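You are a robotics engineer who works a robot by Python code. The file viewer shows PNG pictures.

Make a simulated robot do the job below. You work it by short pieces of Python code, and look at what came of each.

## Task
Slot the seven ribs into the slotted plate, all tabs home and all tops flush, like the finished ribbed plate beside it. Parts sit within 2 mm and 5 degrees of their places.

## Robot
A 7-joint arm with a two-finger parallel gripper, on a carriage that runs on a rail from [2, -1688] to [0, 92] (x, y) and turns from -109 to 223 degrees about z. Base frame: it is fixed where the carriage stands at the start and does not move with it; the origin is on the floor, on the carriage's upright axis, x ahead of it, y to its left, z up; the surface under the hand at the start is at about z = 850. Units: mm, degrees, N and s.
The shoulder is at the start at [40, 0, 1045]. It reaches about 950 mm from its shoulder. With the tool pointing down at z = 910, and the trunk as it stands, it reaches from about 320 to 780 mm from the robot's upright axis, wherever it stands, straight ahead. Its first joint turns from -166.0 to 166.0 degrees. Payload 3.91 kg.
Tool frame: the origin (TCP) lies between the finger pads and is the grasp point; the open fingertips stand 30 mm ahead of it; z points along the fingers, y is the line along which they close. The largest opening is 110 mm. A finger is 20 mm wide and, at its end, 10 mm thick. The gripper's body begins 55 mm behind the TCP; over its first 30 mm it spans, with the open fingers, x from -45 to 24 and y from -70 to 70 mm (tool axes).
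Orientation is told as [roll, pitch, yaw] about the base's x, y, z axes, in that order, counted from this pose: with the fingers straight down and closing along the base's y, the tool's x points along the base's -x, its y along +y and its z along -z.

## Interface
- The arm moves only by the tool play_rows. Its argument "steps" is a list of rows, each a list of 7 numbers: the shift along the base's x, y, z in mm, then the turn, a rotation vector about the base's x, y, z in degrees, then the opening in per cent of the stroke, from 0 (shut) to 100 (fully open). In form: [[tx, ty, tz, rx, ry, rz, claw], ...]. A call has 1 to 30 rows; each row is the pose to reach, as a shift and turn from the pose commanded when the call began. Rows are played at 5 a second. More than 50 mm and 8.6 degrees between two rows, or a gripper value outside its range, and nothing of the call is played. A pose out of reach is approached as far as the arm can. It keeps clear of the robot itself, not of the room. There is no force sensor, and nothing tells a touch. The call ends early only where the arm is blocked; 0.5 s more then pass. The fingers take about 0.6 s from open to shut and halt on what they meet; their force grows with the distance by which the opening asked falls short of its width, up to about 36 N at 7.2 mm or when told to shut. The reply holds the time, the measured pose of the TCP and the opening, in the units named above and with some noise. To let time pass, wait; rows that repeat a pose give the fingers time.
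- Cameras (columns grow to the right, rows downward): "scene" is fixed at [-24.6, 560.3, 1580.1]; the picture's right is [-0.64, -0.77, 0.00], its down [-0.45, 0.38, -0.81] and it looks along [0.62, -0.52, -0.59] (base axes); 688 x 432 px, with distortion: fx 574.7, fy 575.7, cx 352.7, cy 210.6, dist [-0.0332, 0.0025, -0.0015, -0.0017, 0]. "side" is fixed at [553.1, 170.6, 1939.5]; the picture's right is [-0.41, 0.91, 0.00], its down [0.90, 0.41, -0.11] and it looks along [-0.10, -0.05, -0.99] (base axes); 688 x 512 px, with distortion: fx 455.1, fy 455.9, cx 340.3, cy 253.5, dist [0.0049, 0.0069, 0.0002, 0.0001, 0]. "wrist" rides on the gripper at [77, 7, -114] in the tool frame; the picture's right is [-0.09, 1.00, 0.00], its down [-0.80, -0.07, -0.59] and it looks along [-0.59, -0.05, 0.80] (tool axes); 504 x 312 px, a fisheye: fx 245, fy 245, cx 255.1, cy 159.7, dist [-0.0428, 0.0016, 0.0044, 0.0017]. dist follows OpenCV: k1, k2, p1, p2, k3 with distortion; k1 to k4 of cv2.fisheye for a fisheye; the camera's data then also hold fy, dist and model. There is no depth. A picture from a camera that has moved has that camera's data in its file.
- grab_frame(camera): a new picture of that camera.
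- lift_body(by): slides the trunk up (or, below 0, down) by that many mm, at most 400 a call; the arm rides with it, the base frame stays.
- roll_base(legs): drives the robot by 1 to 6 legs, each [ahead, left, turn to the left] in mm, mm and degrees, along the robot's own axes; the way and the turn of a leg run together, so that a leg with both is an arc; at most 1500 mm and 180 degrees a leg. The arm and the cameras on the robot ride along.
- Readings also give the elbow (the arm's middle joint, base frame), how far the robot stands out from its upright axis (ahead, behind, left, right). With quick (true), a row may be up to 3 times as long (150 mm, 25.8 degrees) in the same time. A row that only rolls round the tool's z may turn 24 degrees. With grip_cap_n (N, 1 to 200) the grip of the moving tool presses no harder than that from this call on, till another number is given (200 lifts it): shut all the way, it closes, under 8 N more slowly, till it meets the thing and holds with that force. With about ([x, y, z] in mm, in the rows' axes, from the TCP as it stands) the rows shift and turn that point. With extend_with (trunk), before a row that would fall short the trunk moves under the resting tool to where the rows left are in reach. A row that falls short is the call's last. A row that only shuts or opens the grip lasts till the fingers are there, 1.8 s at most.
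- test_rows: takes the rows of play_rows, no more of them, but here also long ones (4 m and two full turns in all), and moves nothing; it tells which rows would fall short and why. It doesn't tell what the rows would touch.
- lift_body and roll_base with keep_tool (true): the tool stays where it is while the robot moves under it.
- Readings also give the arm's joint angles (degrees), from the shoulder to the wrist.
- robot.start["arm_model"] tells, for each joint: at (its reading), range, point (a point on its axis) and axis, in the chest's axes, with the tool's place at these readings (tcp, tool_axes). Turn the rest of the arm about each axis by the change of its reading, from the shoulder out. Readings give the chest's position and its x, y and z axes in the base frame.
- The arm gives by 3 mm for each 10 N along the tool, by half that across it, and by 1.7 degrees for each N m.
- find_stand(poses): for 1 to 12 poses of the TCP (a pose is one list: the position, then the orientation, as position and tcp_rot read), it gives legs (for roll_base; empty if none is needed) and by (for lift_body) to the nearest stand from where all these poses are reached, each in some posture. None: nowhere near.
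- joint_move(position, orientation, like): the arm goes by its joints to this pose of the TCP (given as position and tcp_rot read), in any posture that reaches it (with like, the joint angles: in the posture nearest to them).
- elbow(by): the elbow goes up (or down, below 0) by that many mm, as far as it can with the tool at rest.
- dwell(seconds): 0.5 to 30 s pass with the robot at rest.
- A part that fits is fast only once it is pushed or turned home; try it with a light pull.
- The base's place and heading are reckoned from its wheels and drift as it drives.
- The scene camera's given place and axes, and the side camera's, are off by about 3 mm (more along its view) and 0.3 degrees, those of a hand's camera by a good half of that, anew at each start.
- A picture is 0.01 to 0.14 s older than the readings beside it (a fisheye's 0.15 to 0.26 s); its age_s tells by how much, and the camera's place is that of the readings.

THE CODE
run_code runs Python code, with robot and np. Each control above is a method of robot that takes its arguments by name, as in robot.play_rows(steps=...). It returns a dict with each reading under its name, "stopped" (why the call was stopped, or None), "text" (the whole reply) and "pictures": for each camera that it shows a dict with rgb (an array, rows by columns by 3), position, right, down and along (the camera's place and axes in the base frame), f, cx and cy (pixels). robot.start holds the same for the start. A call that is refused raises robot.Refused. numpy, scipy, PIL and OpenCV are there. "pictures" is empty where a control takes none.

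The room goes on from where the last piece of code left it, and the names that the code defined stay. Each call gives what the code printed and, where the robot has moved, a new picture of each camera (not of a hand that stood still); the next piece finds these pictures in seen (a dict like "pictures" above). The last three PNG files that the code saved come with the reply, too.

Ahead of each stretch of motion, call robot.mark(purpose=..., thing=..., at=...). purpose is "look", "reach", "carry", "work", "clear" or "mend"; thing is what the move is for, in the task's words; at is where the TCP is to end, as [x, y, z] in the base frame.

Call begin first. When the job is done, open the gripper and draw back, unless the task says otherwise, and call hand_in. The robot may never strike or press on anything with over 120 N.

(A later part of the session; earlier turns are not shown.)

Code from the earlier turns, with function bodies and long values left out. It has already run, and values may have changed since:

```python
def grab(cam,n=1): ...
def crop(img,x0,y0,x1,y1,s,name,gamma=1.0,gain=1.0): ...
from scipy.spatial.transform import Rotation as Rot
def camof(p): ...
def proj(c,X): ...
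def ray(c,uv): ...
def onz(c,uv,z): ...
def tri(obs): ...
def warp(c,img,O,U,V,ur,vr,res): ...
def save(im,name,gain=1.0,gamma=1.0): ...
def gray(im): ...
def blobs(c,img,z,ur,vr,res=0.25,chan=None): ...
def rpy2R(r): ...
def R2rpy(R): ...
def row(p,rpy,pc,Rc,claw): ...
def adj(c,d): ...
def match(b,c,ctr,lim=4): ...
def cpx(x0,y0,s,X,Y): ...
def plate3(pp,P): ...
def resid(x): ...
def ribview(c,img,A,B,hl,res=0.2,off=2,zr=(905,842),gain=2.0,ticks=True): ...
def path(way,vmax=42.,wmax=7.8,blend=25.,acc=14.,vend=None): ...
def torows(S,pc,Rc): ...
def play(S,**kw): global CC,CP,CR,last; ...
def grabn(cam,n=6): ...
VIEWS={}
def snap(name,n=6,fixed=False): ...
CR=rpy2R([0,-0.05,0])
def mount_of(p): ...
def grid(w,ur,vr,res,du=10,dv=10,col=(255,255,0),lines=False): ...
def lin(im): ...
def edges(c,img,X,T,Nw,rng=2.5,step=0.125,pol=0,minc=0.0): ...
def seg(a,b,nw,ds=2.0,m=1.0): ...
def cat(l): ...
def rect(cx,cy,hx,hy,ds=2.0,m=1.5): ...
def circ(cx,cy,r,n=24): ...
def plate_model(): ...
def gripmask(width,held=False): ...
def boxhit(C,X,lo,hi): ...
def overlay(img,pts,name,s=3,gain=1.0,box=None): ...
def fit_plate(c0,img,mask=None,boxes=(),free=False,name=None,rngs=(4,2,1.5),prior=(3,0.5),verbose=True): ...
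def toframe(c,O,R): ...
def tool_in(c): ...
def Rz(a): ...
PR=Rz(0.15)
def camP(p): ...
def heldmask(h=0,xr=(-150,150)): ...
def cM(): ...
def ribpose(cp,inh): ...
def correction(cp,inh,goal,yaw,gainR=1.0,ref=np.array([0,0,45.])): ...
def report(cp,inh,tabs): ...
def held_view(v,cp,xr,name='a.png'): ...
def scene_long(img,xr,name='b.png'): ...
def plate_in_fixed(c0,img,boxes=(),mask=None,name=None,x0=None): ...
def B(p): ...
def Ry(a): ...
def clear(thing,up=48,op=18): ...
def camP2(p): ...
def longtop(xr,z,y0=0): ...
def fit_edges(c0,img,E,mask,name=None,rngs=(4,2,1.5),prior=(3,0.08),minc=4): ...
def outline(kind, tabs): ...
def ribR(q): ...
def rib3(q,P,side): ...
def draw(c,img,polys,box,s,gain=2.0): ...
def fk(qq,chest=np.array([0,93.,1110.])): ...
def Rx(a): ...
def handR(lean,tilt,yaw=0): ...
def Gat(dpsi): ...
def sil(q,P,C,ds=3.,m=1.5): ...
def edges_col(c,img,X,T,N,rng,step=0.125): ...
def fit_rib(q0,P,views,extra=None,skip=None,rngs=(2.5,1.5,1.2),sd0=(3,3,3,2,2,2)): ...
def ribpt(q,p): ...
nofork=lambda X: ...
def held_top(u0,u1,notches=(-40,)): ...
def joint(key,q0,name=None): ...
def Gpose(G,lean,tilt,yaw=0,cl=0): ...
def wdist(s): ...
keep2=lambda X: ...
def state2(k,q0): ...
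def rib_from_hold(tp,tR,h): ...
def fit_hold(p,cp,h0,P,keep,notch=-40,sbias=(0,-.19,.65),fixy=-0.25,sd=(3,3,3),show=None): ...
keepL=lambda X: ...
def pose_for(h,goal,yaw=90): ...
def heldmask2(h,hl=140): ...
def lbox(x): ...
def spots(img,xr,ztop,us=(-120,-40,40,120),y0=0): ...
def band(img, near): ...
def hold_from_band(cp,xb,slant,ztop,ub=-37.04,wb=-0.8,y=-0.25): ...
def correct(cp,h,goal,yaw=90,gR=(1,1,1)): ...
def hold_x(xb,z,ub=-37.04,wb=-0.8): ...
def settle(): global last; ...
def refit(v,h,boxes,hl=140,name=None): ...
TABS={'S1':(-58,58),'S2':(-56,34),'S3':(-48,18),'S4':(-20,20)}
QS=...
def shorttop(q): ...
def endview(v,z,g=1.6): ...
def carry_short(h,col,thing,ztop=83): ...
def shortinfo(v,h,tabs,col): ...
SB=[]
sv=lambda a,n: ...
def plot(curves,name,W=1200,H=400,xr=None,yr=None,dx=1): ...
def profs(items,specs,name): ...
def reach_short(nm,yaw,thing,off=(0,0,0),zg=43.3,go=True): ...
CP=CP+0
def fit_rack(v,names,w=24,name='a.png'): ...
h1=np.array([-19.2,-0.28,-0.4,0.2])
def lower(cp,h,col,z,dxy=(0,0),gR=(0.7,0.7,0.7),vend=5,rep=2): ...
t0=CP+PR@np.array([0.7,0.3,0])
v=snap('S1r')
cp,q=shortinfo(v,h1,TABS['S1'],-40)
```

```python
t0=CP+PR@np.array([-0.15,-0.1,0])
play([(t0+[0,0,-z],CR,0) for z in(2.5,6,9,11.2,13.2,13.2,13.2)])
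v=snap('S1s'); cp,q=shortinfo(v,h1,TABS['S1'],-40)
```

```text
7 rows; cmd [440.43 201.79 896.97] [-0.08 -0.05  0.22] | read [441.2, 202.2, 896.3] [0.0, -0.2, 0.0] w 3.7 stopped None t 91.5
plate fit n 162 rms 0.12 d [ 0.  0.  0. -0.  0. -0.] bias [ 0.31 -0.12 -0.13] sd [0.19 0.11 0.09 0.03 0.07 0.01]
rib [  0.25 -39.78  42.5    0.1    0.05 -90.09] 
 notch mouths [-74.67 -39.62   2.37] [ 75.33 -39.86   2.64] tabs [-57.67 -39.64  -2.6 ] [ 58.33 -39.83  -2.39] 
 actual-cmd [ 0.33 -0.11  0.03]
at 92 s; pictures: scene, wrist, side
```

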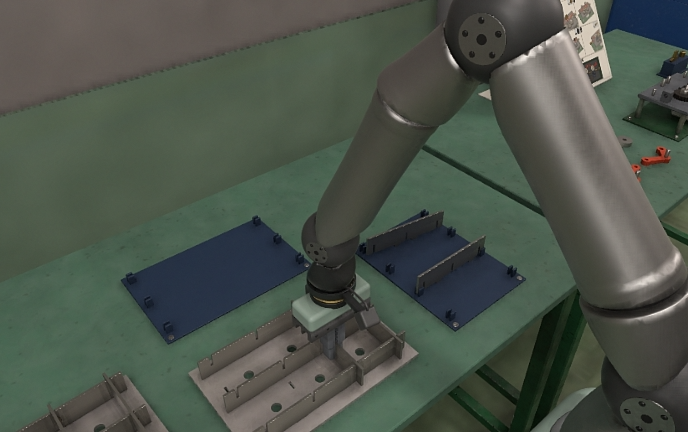

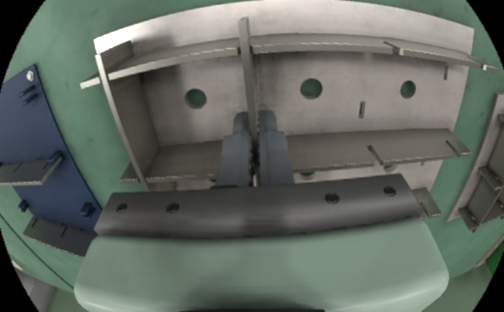

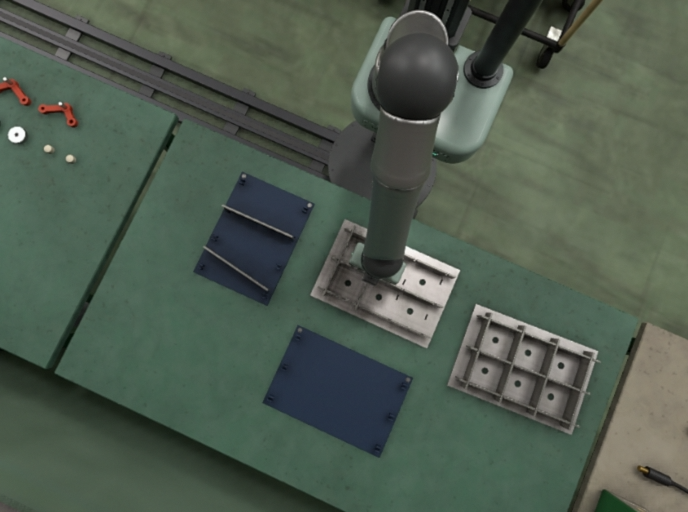

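```python
t0=CP.copy()
play([(t0+[0,0,-z],CR,0) for z in(2.2,4.3,5.7,5.7,5.7)])
v=snap('S1t',fixed=True); cp,q=shortinfo(v,h1,TABS['S1'],-40)
sv(endview(v,1.3),'e.png')
crop(v['S'],280,280,430,410,7,'c.png',gain=1.7);
```

```text
5 rows; cmd [440.43 201.79 891.27] [-0.08 -0.05  0.22] | read [441.3, 202.5, 895.0] [0.1, 0.0, 0.0] w 3.7 stopped None t 92.6
plate fit n 162 rms 0.13 d [ 0.01 -0.    0.    0.    0.01  0.  ] bias [ 0.31 -0.13 -0.1 ] sd [0.2  0.11 0.09 0.03 0.07 0.01]
rib [  0.12 -39.77  40.41  -0.05   0.06 -90.08] 
 notch mouths [-74.91 -39.62   0.47] [ 75.09 -39.83   0.35] tabs [-57.92 -39.64  -4.55] [ 58.08 -39.8   -4.64] 
 actual-cmd [ 0.19 -0.1   3.69]
at 93 s; pictures: scene, wrist, side, e.png, c.png
```

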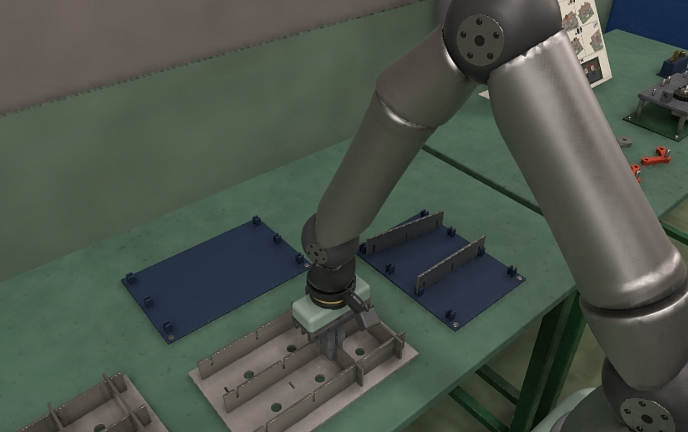

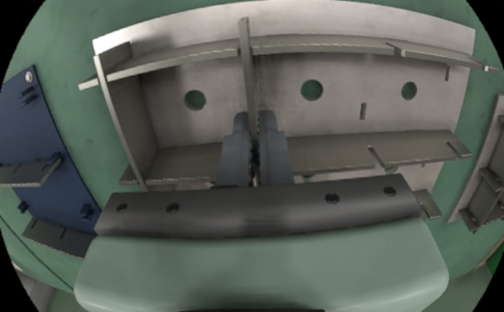

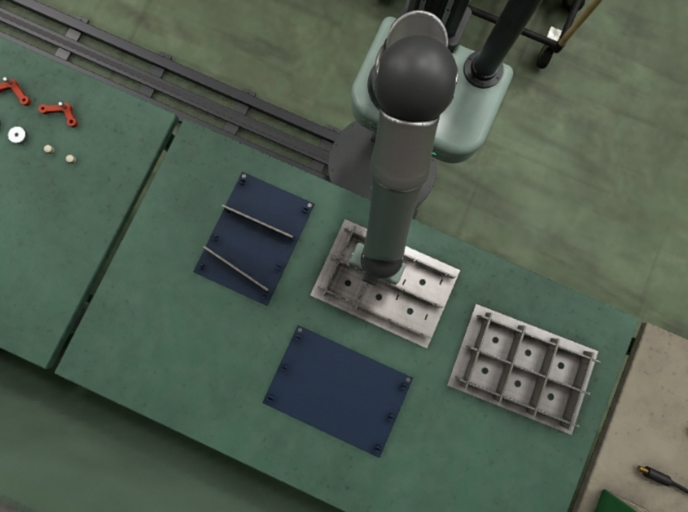

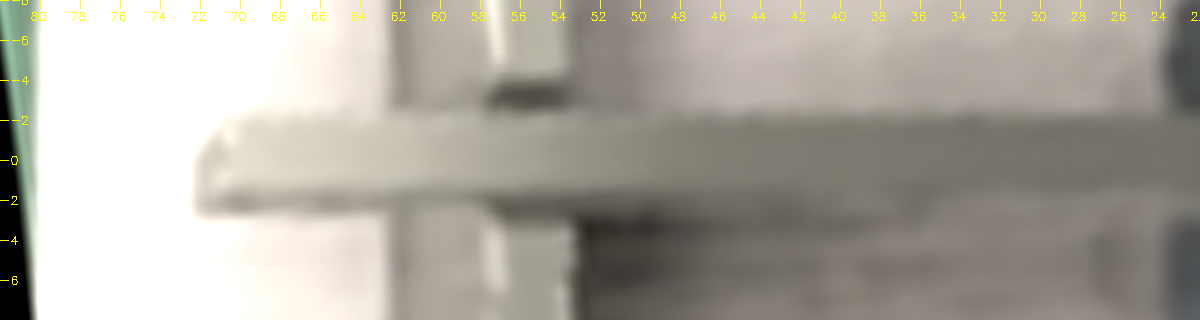

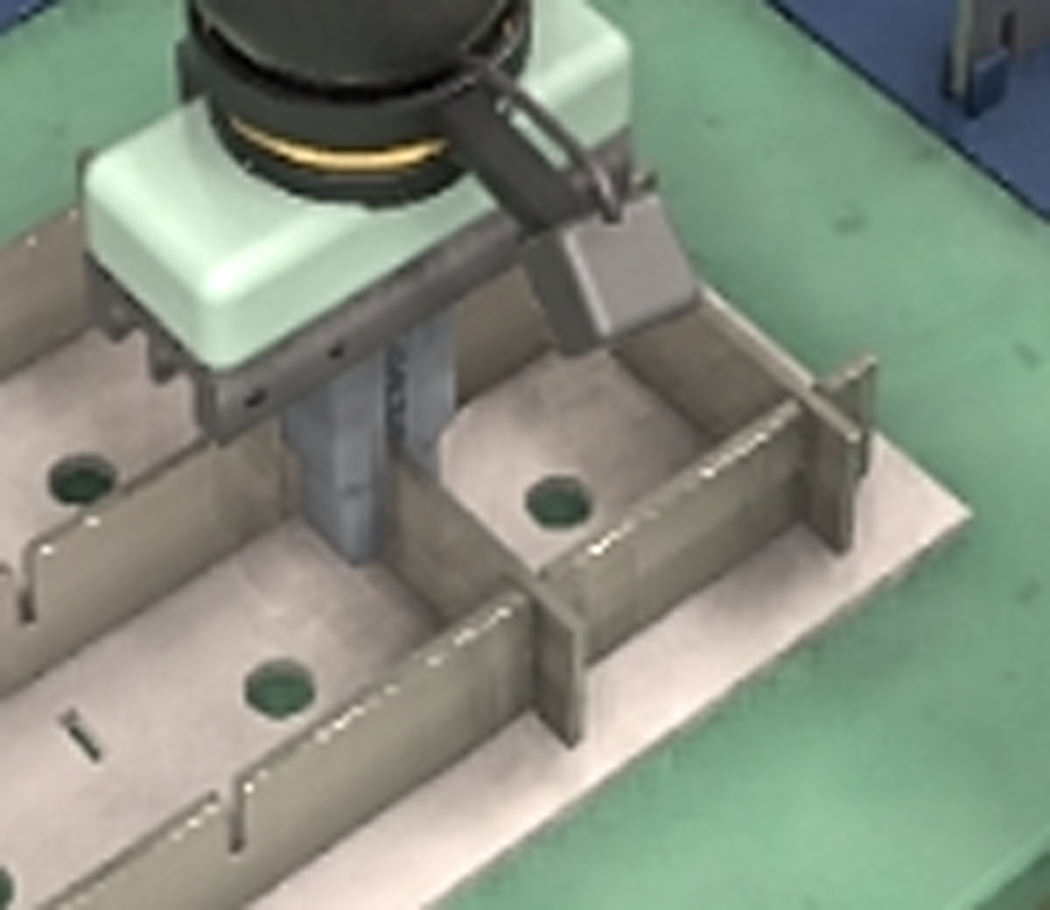

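```python
SB.append(([-92,-44,-1],[92,-36,42]))
def release(thing,up=50,back=3):
    t0=CP+[0,0,back]
    robot.mark(purpose='clear',thing=thing,at=[float(a) for a in t0+[0,0,up]])
    return play([(t0,CR,18)]+path([(t0,CR,18),(t0+[0,0,up],CR,22)],acc=14,vend=22))
release('second short rib',back=3.4)
reach_short('S4',-99.47,'third short rib',off=(0.6,0.6,0.3))
v=snap('S4h',fixed=True)
c=fit_rack(v,['S2','S4'])
tp,tR=tool_in(c); print('hold',tR.T@(QS['S4'][:3]-tp), 'slant', np.degrees(tR[2,0]))
sv(endview(v,0.,g=2),'e.png')
```

```text
5 rows; cmd [440.43 201.79 944.67] [-0.08 -0.05  0.22] | read [440.3, 203.8, 944.3] [0.1, -0.1, 0.1] w 23.6 stopped None t 94.0
[[ -19.02  -39.86   95.89    0.03]
 [ -15.18  -47.45   98.97   -2.78]
 [  -7.8   -62.07   99.     -8.18]
 [   2.34  -82.13   99.    -15.59]
 [  12.8  -102.82   99.    -23.23]
 [  23.26 -123.52   99.    -30.88]
 [  33.72 -144.22   99.    -38.52]
 [  44.17 -164.91   99.    -46.17]
 [  54.63 -185.61   99.    -53.82]
 [  65.09 -206.31   99.    -61.46]
 [  75.55 -227.     99.    -69.11]
 [  86.01 -247.7    99.    -76.76]
 [  96.47 -268.4    99.    -84.4 ]
 [ 106.93 -289.1    99.    -92.05]
 [ 115.21 -305.48   96.44  -98.1 ]
 [ 116.87 -308.78   76.57  -99.32]
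 [ 116.87 -308.78   57.92  -99.32]
 [ 116.87 -308.78   46.73  -99.32]
 [ 116.87 -308.78   43.    -99.32]
 [ 116.87 -308.78   43.    -99.32]
 [ 116.87 -308.78   43.    -99.32]]
every row is in reach
21 rows; cmd [577.28 -67.27 898.  ] [  0.     0.   -99.32] | read [579.0, -66.5, 897.4] [0.0, 0.0, -99.2] w 23.6 stopped None t 98.2
[4.6, 46.7, -17.0, 93.6, 18.4, 42.5, 69.0]
fit n 127 rms 0.21 [-0.03  1.74 -0.06  0.02 -0.02  0.12  0.04] sd [0.16 0.16 0.23 0.07 0.08 0.03 0.03]
tcp [ 118.5  -308.62   42.84] [  0.11  -0.23 -99.18] act-cmd [ 1.63  0.16 -0.16]
hold [-20.23  -1.19  -0.08] slant -0.23265854508309444
at 98 s; pictures: scene, wrist, side, a.png, e.png
```

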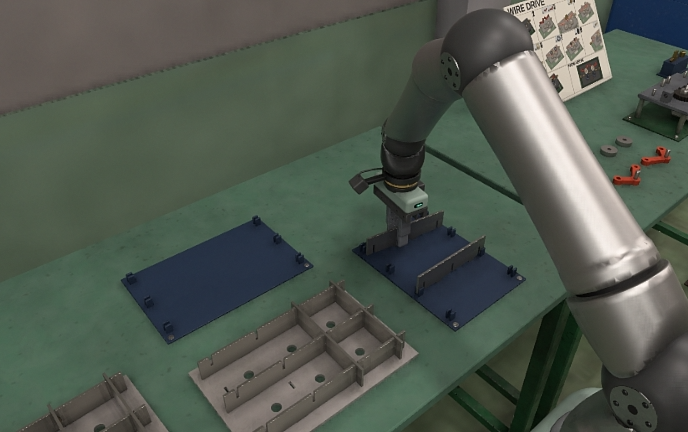

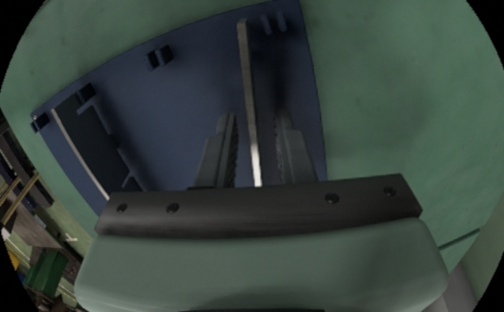

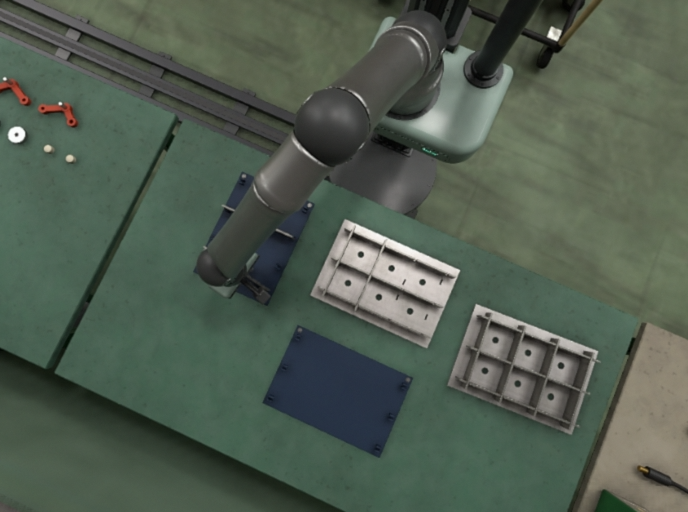

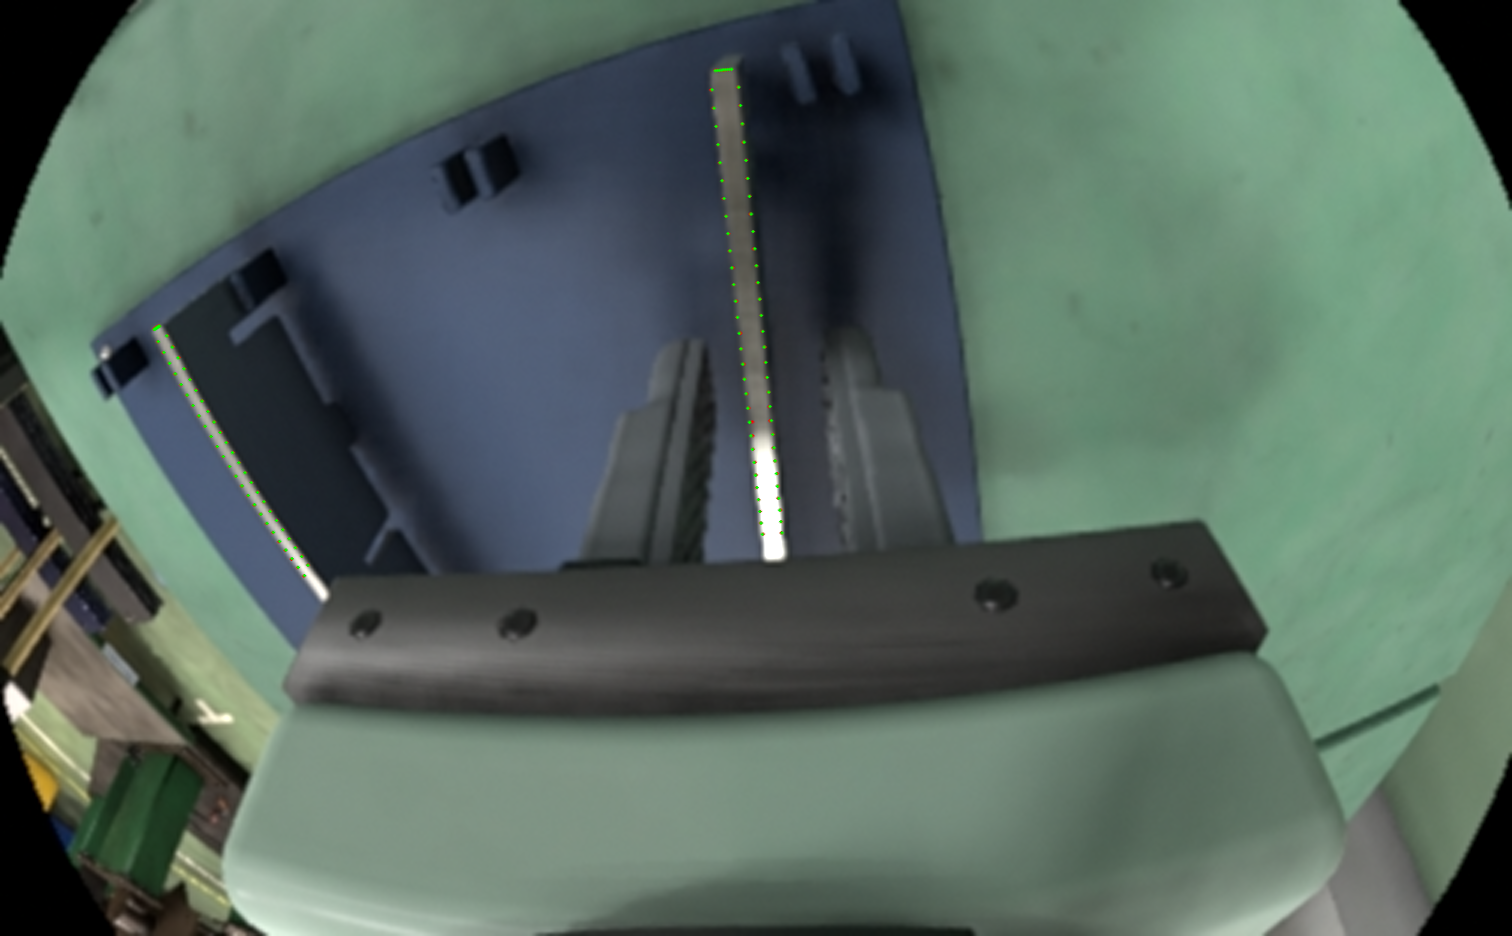

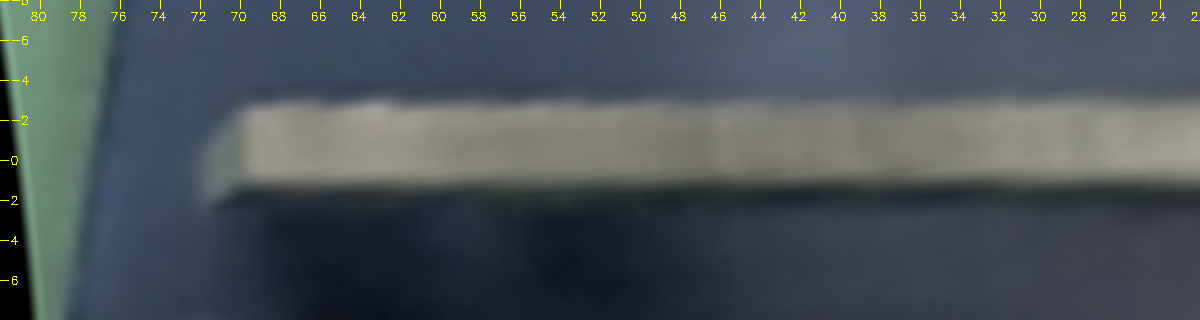

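```python
t0=CP+CR[:,1]*(-0.85); R1=Rz(-0.15)@CR
play([(t0,R1,14),(t0,R1,0),(t0,R1,0)])
v=snap('S4g',fixed=True)
c=fit_rack(v,['S2','S4'],w=4,name=None)
tp,tR=tool_in(c); print('hold',tR.T@(QS['S4'][:3]-tp), 'slant', np.degrees(tR[2,0]))
sv(np.vstack([endview(v,1.3,g=2),endview(VIEWS['S1g'],1.3,g=2),endview(VIEWS['S3g'],1.3,g=2)]),'e.png')
```

```text
3 rows; cmd [576.44 -67.13 898.  ] [  0.     0.   -99.47] | read [577.1, -66.1, 896.2] [0.0, 0.1, -99.7] w 3.7 stopped None t 98.9
fit n 94 rms 0.16 [ 0.17  0.63  0.22  0.02 -0.02  0.02  0.1 ] sd [0.16 0.15 0.23 0.07 0.08 0.03 0.04]
tcp [ 117.6  -308.03   42.18] [ -0.    -0.19 -99.71] act-cmd [ 1.56  0.6  -0.82]
hold [-20.67  -0.01  -0.76] slant -0.1886308116843851
at 99 s; pictures: scene, wrist, side, e.png
```

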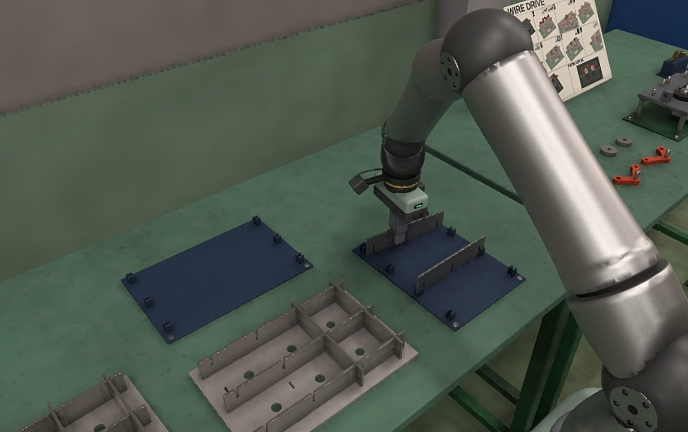

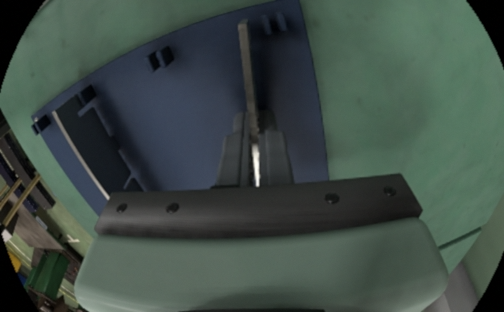

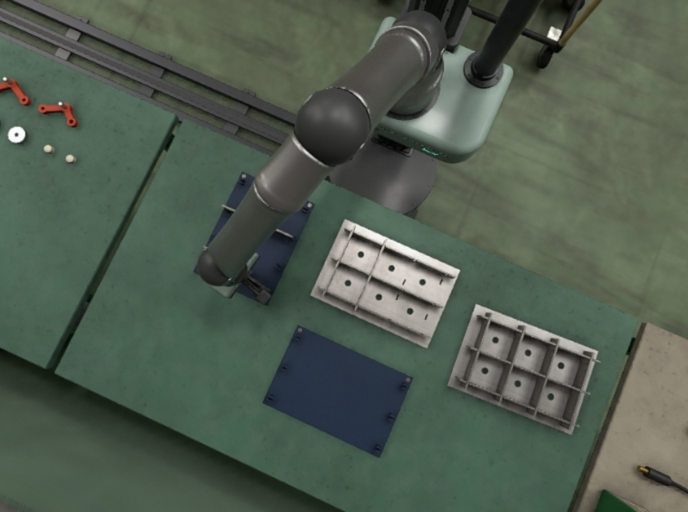

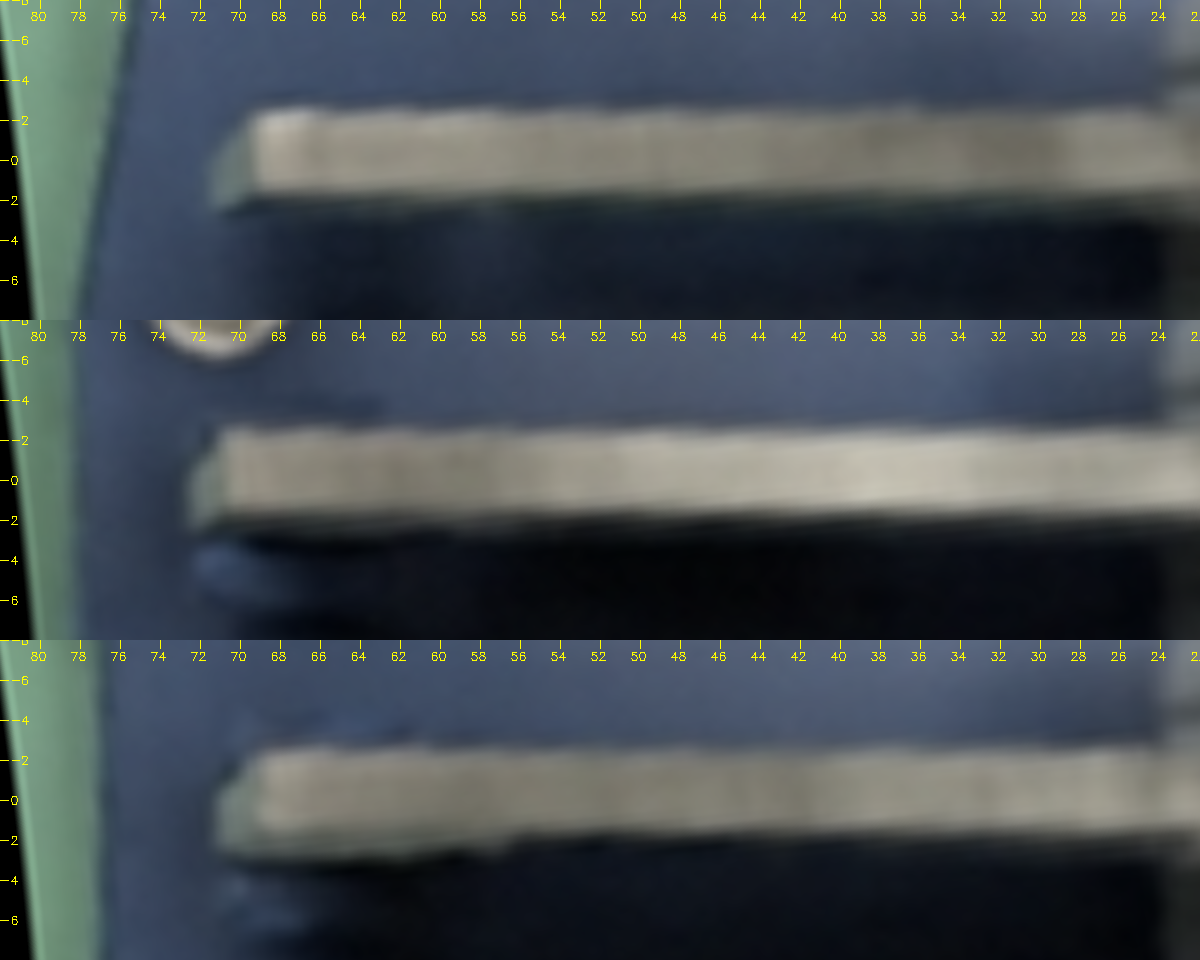

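```python
h4=np.array([-20.65,-0.28,-0.5,0.12])
carry_short(h4,40,'third short rib',ztop=82)
v=snap('S4p',fixed=True); cp,q=shortinfo(v,h4,TABS['S4'],40)
sv(np.vstack([endview(v,1.3),endview(VIEWS['S3p'],1.3)]),'e.png')
sv(np.vstack([grid(warp(cp,v['avg'],[0,yy+2,0],[1,0,0],[0,0,1],(-100,60),(50,-6),0.13)*1.7,(-100,60),(50,-6),0.13,10,5) for yy in(-40,-120)]),'a.png')
```

```text
[[ 127.36 -240.13    6.37   97.28 -417.59    5.99]
 [ 127.36 -240.13   25.02   97.28 -417.59   24.64]
 [ 126.37 -238.69   52.65   97.49 -416.36   52.28]
 [ 111.   -217.04   62.65  100.74 -396.75   62.29]
 [  89.88 -188.58   62.59  105.3  -367.92   62.26]
 [ -71.83   12.04   62.08  104.13  -25.87   62.04]
 [ -81.38   26.19   62.04   97.62    7.29   62.02]
 [ -87.58   36.     59.48   92.34   30.51   59.48]
 [ -89.94   39.9    50.75   90.06   39.77   50.75]
 [ -90.     40.     40.49   90.     40.     40.49]
 [ -90.     40.     37.     90.     40.     37.  ]]
every row is in reach
21 rows; cmd [438.85 281.43 936.46] [ 0.   -0.12  0.15] | read [440.6, 281.9, 935.3] [0.1, -0.1, 0.0] w 3.7 stopped None t 103.2
[-20.3, 29.0, 5.7, 118.9, -5.1, 32.3, 29.5]
plate fit n 208 rms 0.18 d [ 0.   -0.01  0.    0.    0.    0.  ] bias [ 0.12 -0.09 -0.15] sd [0.21 0.18 0.12 0.04 0.06 0.02]
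rib [  0.34  38.96  81.74   0.23   0.16 -90.03] 
 notch mouths [-74.49  39.12  41.44] [75.5  39.03 42.05] tabs [-19.47  39.1   36.66] [20.52 39.07 36.82] 
 actual-cmd [ 0.34 -1.02 -0.34]
at 103 s; pictures: scene, wrist, side, e.png, a.png
```

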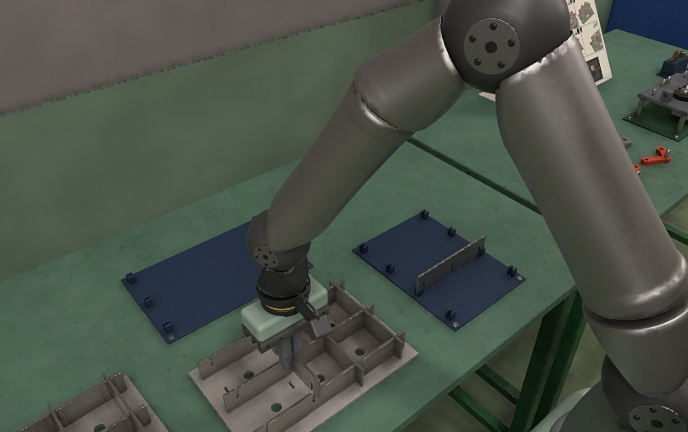

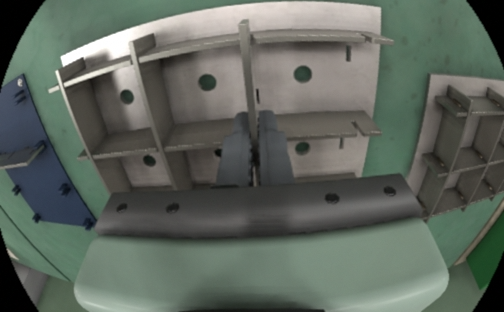

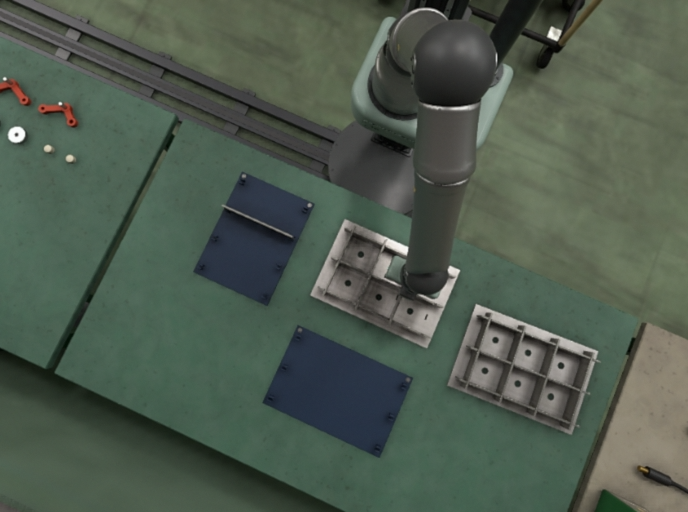

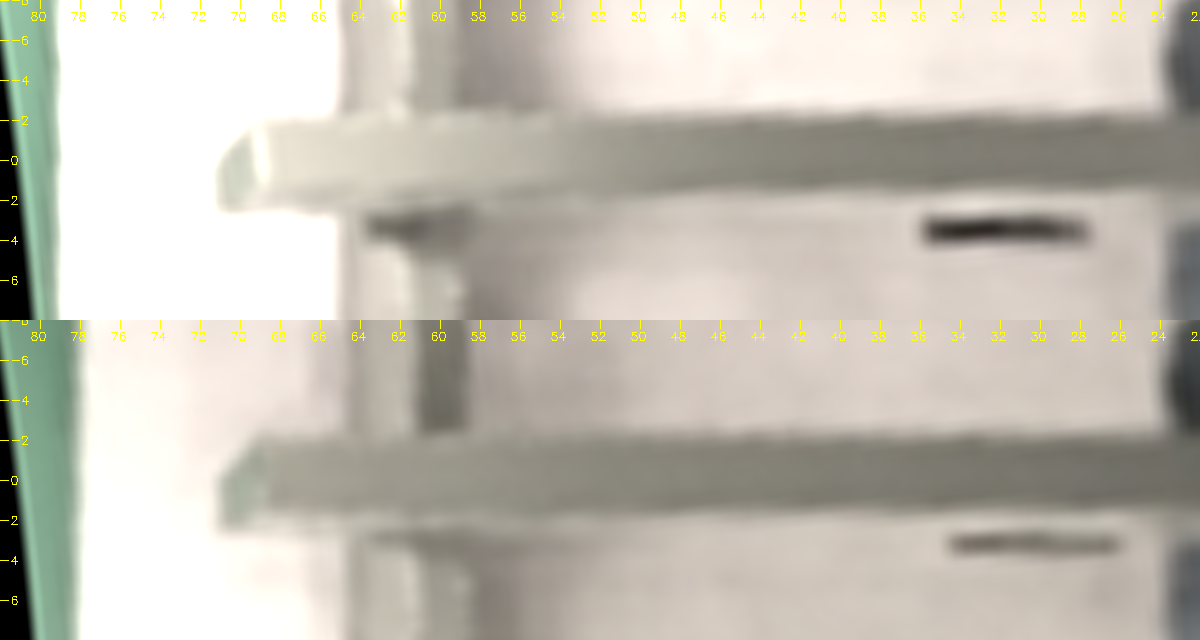

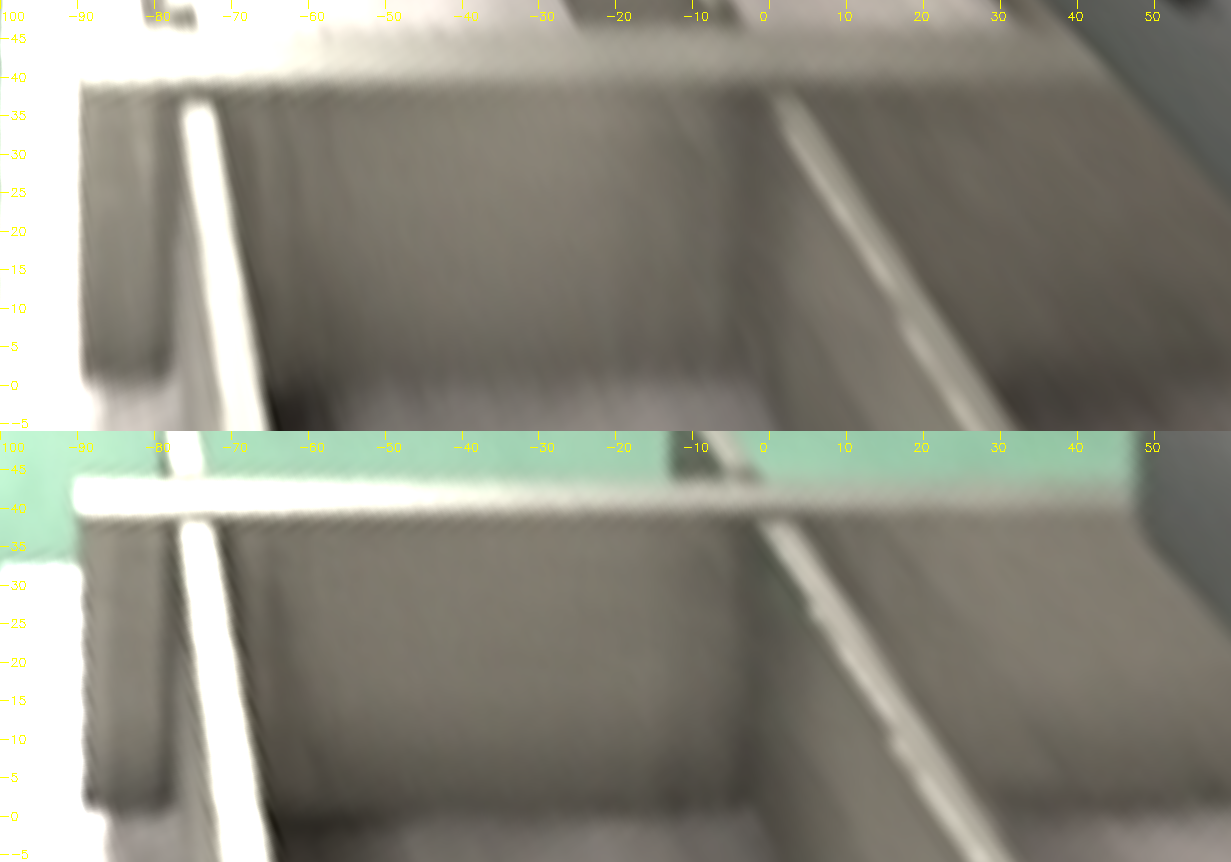

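```python
def lower(cp,h,col,z,dxy=(0,0),gR=(0.7,0.7,0.7),vend=5,rep=2,first=0.7):
    tgt,Rt=correct(cp,h,[dxy[0],col+dxy[1],z],yaw=0,gR=gR); print('shift',tgt-CP)
    a=tgt.copy(); a[2]=CP[2]-first
    S=[(a,Rt,0)]+path([(a,Rt,0),(tgt,Rt,0)],acc=6,vend=vend,vmax=9); S+=[S[-1]]*rep
    return play(S)
robot.mark(purpose='work',thing='third short rib',at=[float(a) for a in pose_for(h4,[0,40,40],yaw=0)[0]])
lower(cp,h4,40,62.2,dxy=(0.2,0))
v=snap('S4q'); cp,q=shortinfo(v,h4,TABS['S4'],40)
```

```text
shift [ -0.2    0.99 -19.48]
7 rows; cmd [438.64 282.42 916.97] [-0.11  0.04  0.17] | read [438.9, 282.2, 917.0] [0.0, 0.0, -0.1] w 3.7 stopped None t 104.7
plate fit n 195 rms 0.14 d [-0.01 -0.   -0.    0.   -0.    0.  ] bias [ 0.19 -0.12 -0.09] sd [0.19 0.15 0.12 0.04 0.06 0.01]
rib [ -1.04  40.35  63.74   0.33   0.05 -90.14] 
 notch mouths [-75.81  40.57  23.32] [74.19 40.2  24.17] tabs [-20.78  40.44  18.63] [19.22 40.34 18.86] 
 actual-cmd [-0.84 -0.59  1.11]
at 105 s; pictures: scene, wrist, side
```

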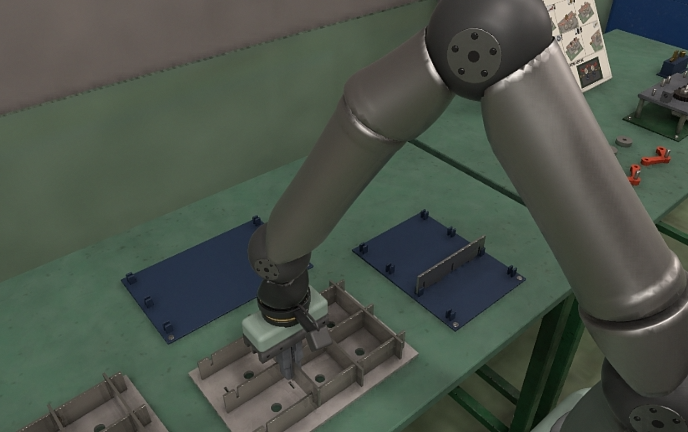

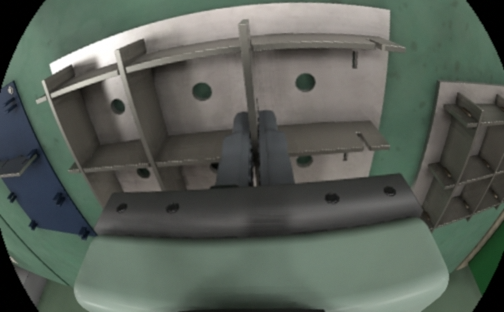

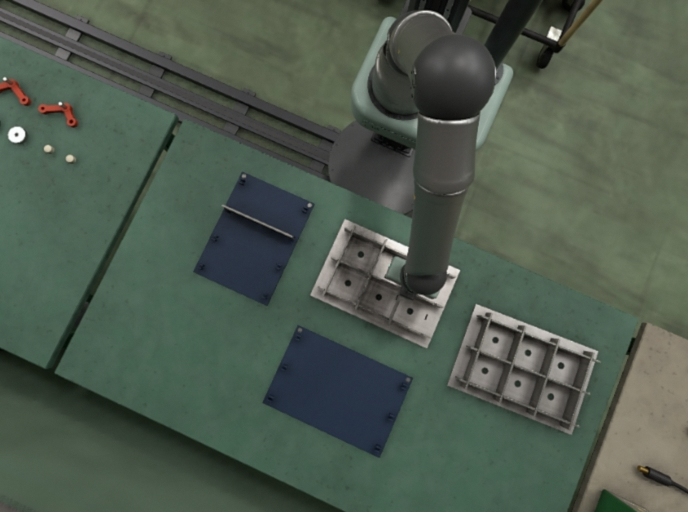

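```python
t0=CP+PR@np.array([0.6,-0.5,0]); R1=Rz(0.08)@CR
play([(t0+[0,0,-z],R1,0) for z in(0.8,2.6,4.6,6.8,6.8,6.8)])
v=snap('S4r'); cp,q=shortinfo(v,h4,TABS['S4'],40)
```

```text
6 rows; cmd [439.25 281.92 910.17] [-0.11  0.04  0.25] | read [439.7, 283.0, 910.9] [0.0, -0.1, 0.0] w 3.7 stopped None t 106.0
plate fit n 170 rms 0.12 d [-0.01  0.   -0.   -0.   -0.   -0.  ] bias [ 0.24 -0.12 -0.15] sd [0.18 0.14 0.11 0.04 0.06 0.02]
rib [  0.12  40.35  56.93   0.32   0.06 -90.16] 
 notch mouths [-74.66  40.6   16.52] [75.34 40.19 17.34] tabs [-19.63  40.45  11.82] [20.37 40.34 12.04] 
 actual-cmd [-0.28 -0.08  1.1 ]
at 106 s; pictures: scene, wrist, side
```

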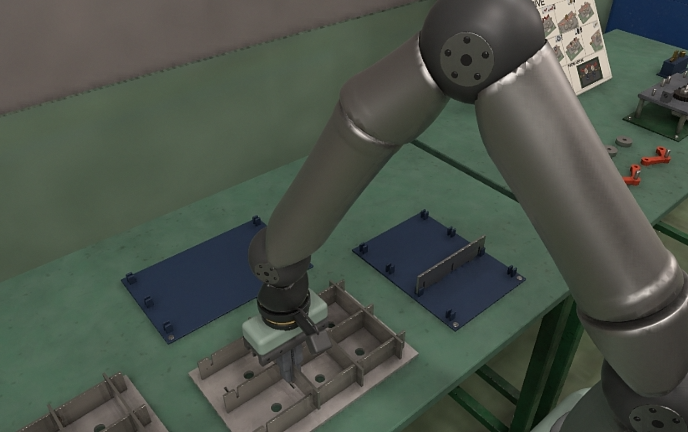

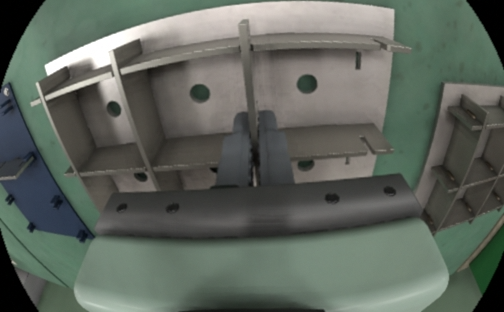

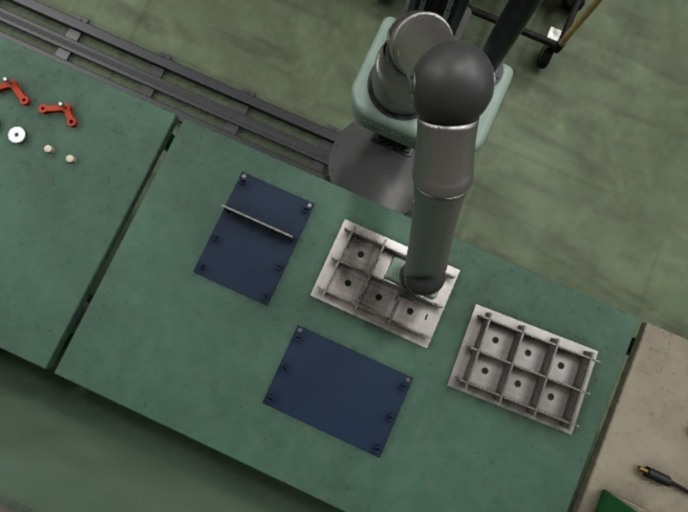

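```python
t0=CP+PR@np.array([-0.15,-0.3,0]); R1=rpy2R([0,0.12,0])@CR
play([(t0+[0,0,-z],R1,0) for z in(2.5,6,9.5,12,14.2,14.2,14.2)])
v=snap('S4s'); cp,q=shortinfo(v,h4,TABS['S4'],40)
```

```text
Traceback (most recent call last):
  File "code94", line 2, in <module>
    play([(t0+[0,0,-z],R1,0) for z in(2.5,6,9.5,12,14.2,14.2,14.2)])
    ~~~~^^^^^^^^^^^^^^^^^^^^^^^^^^^^^^^^^^^^^^^^^^^^^^^^^^^^^^^^^^^^
  File "code10", line 25, in play
    last=robot.play_rows(steps=torows(part,CP,CR),**kw)
Refused: row 1 steps farther than a row can; nothing moved
at 106 s; pictures: scene, wrist, side
```

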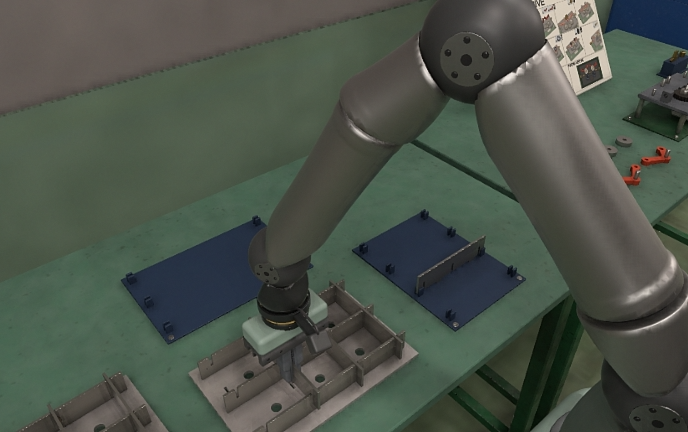

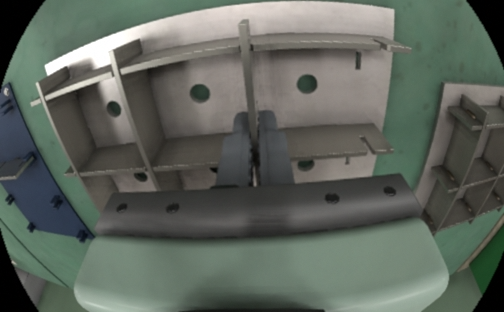

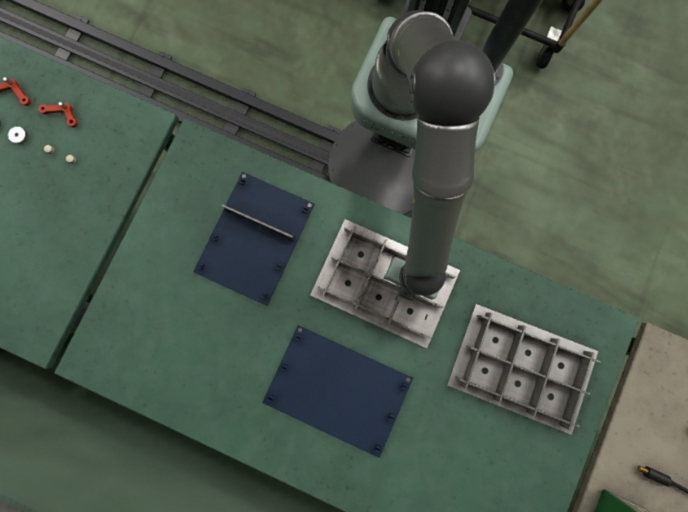

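```python
t0=CP+PR@np.array([-0.1,-0.3,0]); R1=Rot.from_euler('y',0.12,degrees=True).as_matrix()@CR
S=[(t0+[0,0,-z],R1,0) for z in(2.5,6,9.5,12,14.2,14.2,14.2)]
print(torows(S,CP,CR)[0])
play(S)
v=snap('S4s'); cp,q=shortinfo(v,h4,TABS['S4'],40)
```

```text
[-0.09921426003938905, -0.30026077100552584, -2.5, 2.6333309538256335e-18, 0.11999999999999994, 4.0653288798670975e-18, 0.0]
7 rows; cmd [439.15 281.62 895.97] [-0.11  0.16  0.25] | read [439.4, 280.9, 895.6] [0.1, 0.0, 0.0] w 3.7 stopped None t 107.5
plate fit n 139 rms 0.22 d [-0.04  0.   -0.01 -0.   -0.01 -0.  ] bias [ 0.3  -0.08 -0.21] sd [0.37 0.15 0.14 0.04 0.13 0.02]
rib [  0.21  40.11  41.7    0.25   0.05 -90.1 ] 
 notch mouths [-74.62  40.29   1.38] [75.38 40.01  2.03] tabs [-19.6   40.19  -3.38] [20.4  40.12 -3.21] 
 actual-cmd [-0.09 -0.04  0.1 ]
at 108 s; pictures: scene, wrist, side
```

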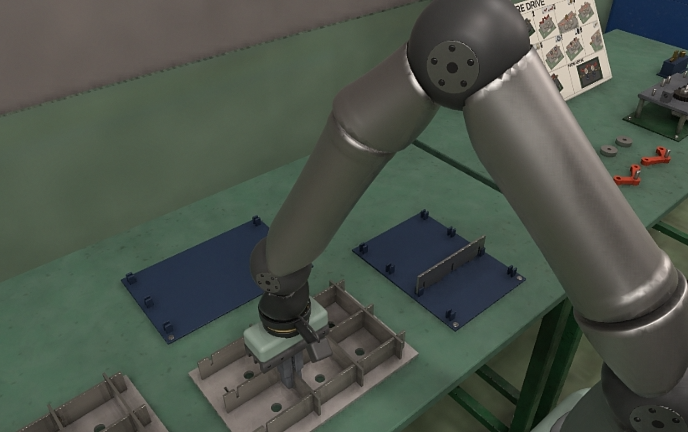

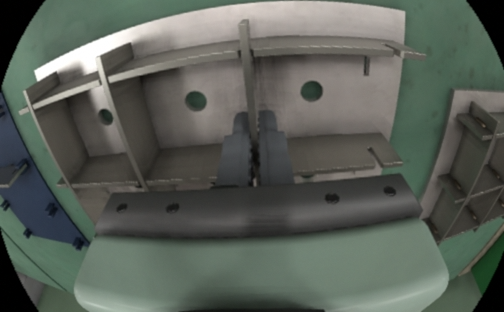

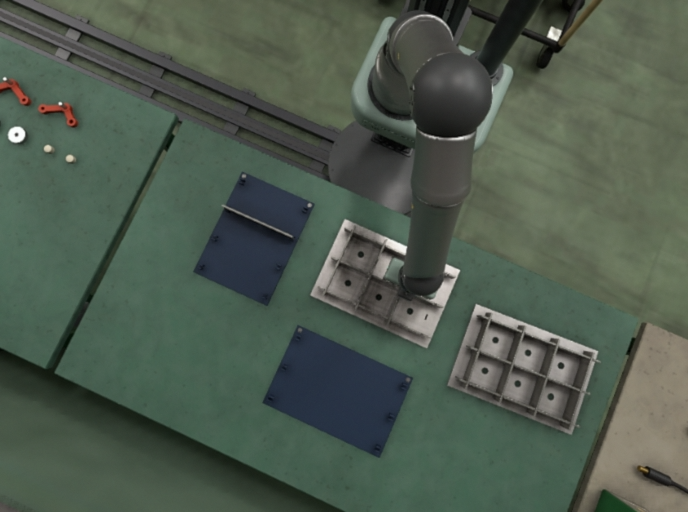

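```python
t0=CP.copy()
play([(t0+[0,0,-z],CR,0) for z in(2.0,3.8,5.0,5.0,5.0)])
v=snap('S4t',fixed=True); cp,q=shortinfo(v,h4,TABS['S4'],40)
sv(endview(v,1.3),'e.png')
crop(v['S'],200,290,400,432,6,'c.png',gain=1.7);
```

```text
5 rows; cmd [439.15 281.62 890.97] [-0.11  0.16  0.25] | read [439.3, 281.9, 894.0] [0.1, -0.1, 0.0] w 3.7 stopped None t 108.6
plate fit n 139 rms 0.11 d [ 0.01 -0.    0.    0.    0.    0.  ] bias [ 0.31 -0.13 -0.19] sd [0.35 0.14 0.13 0.04 0.13 0.01]
rib [  0.33  39.89  39.84   0.11   0.13 -90.06] 
 notch mouths [-74.59  40.06  -0.3 ] [75.41 39.9  -0.02] tabs [-19.58  40.01  -5.2 ] [20.42 39.97 -5.12] 
 actual-cmd [ 0.03 -0.28  3.29]
at 109 s; pictures: scene, wrist, side, e.png, c.png
```

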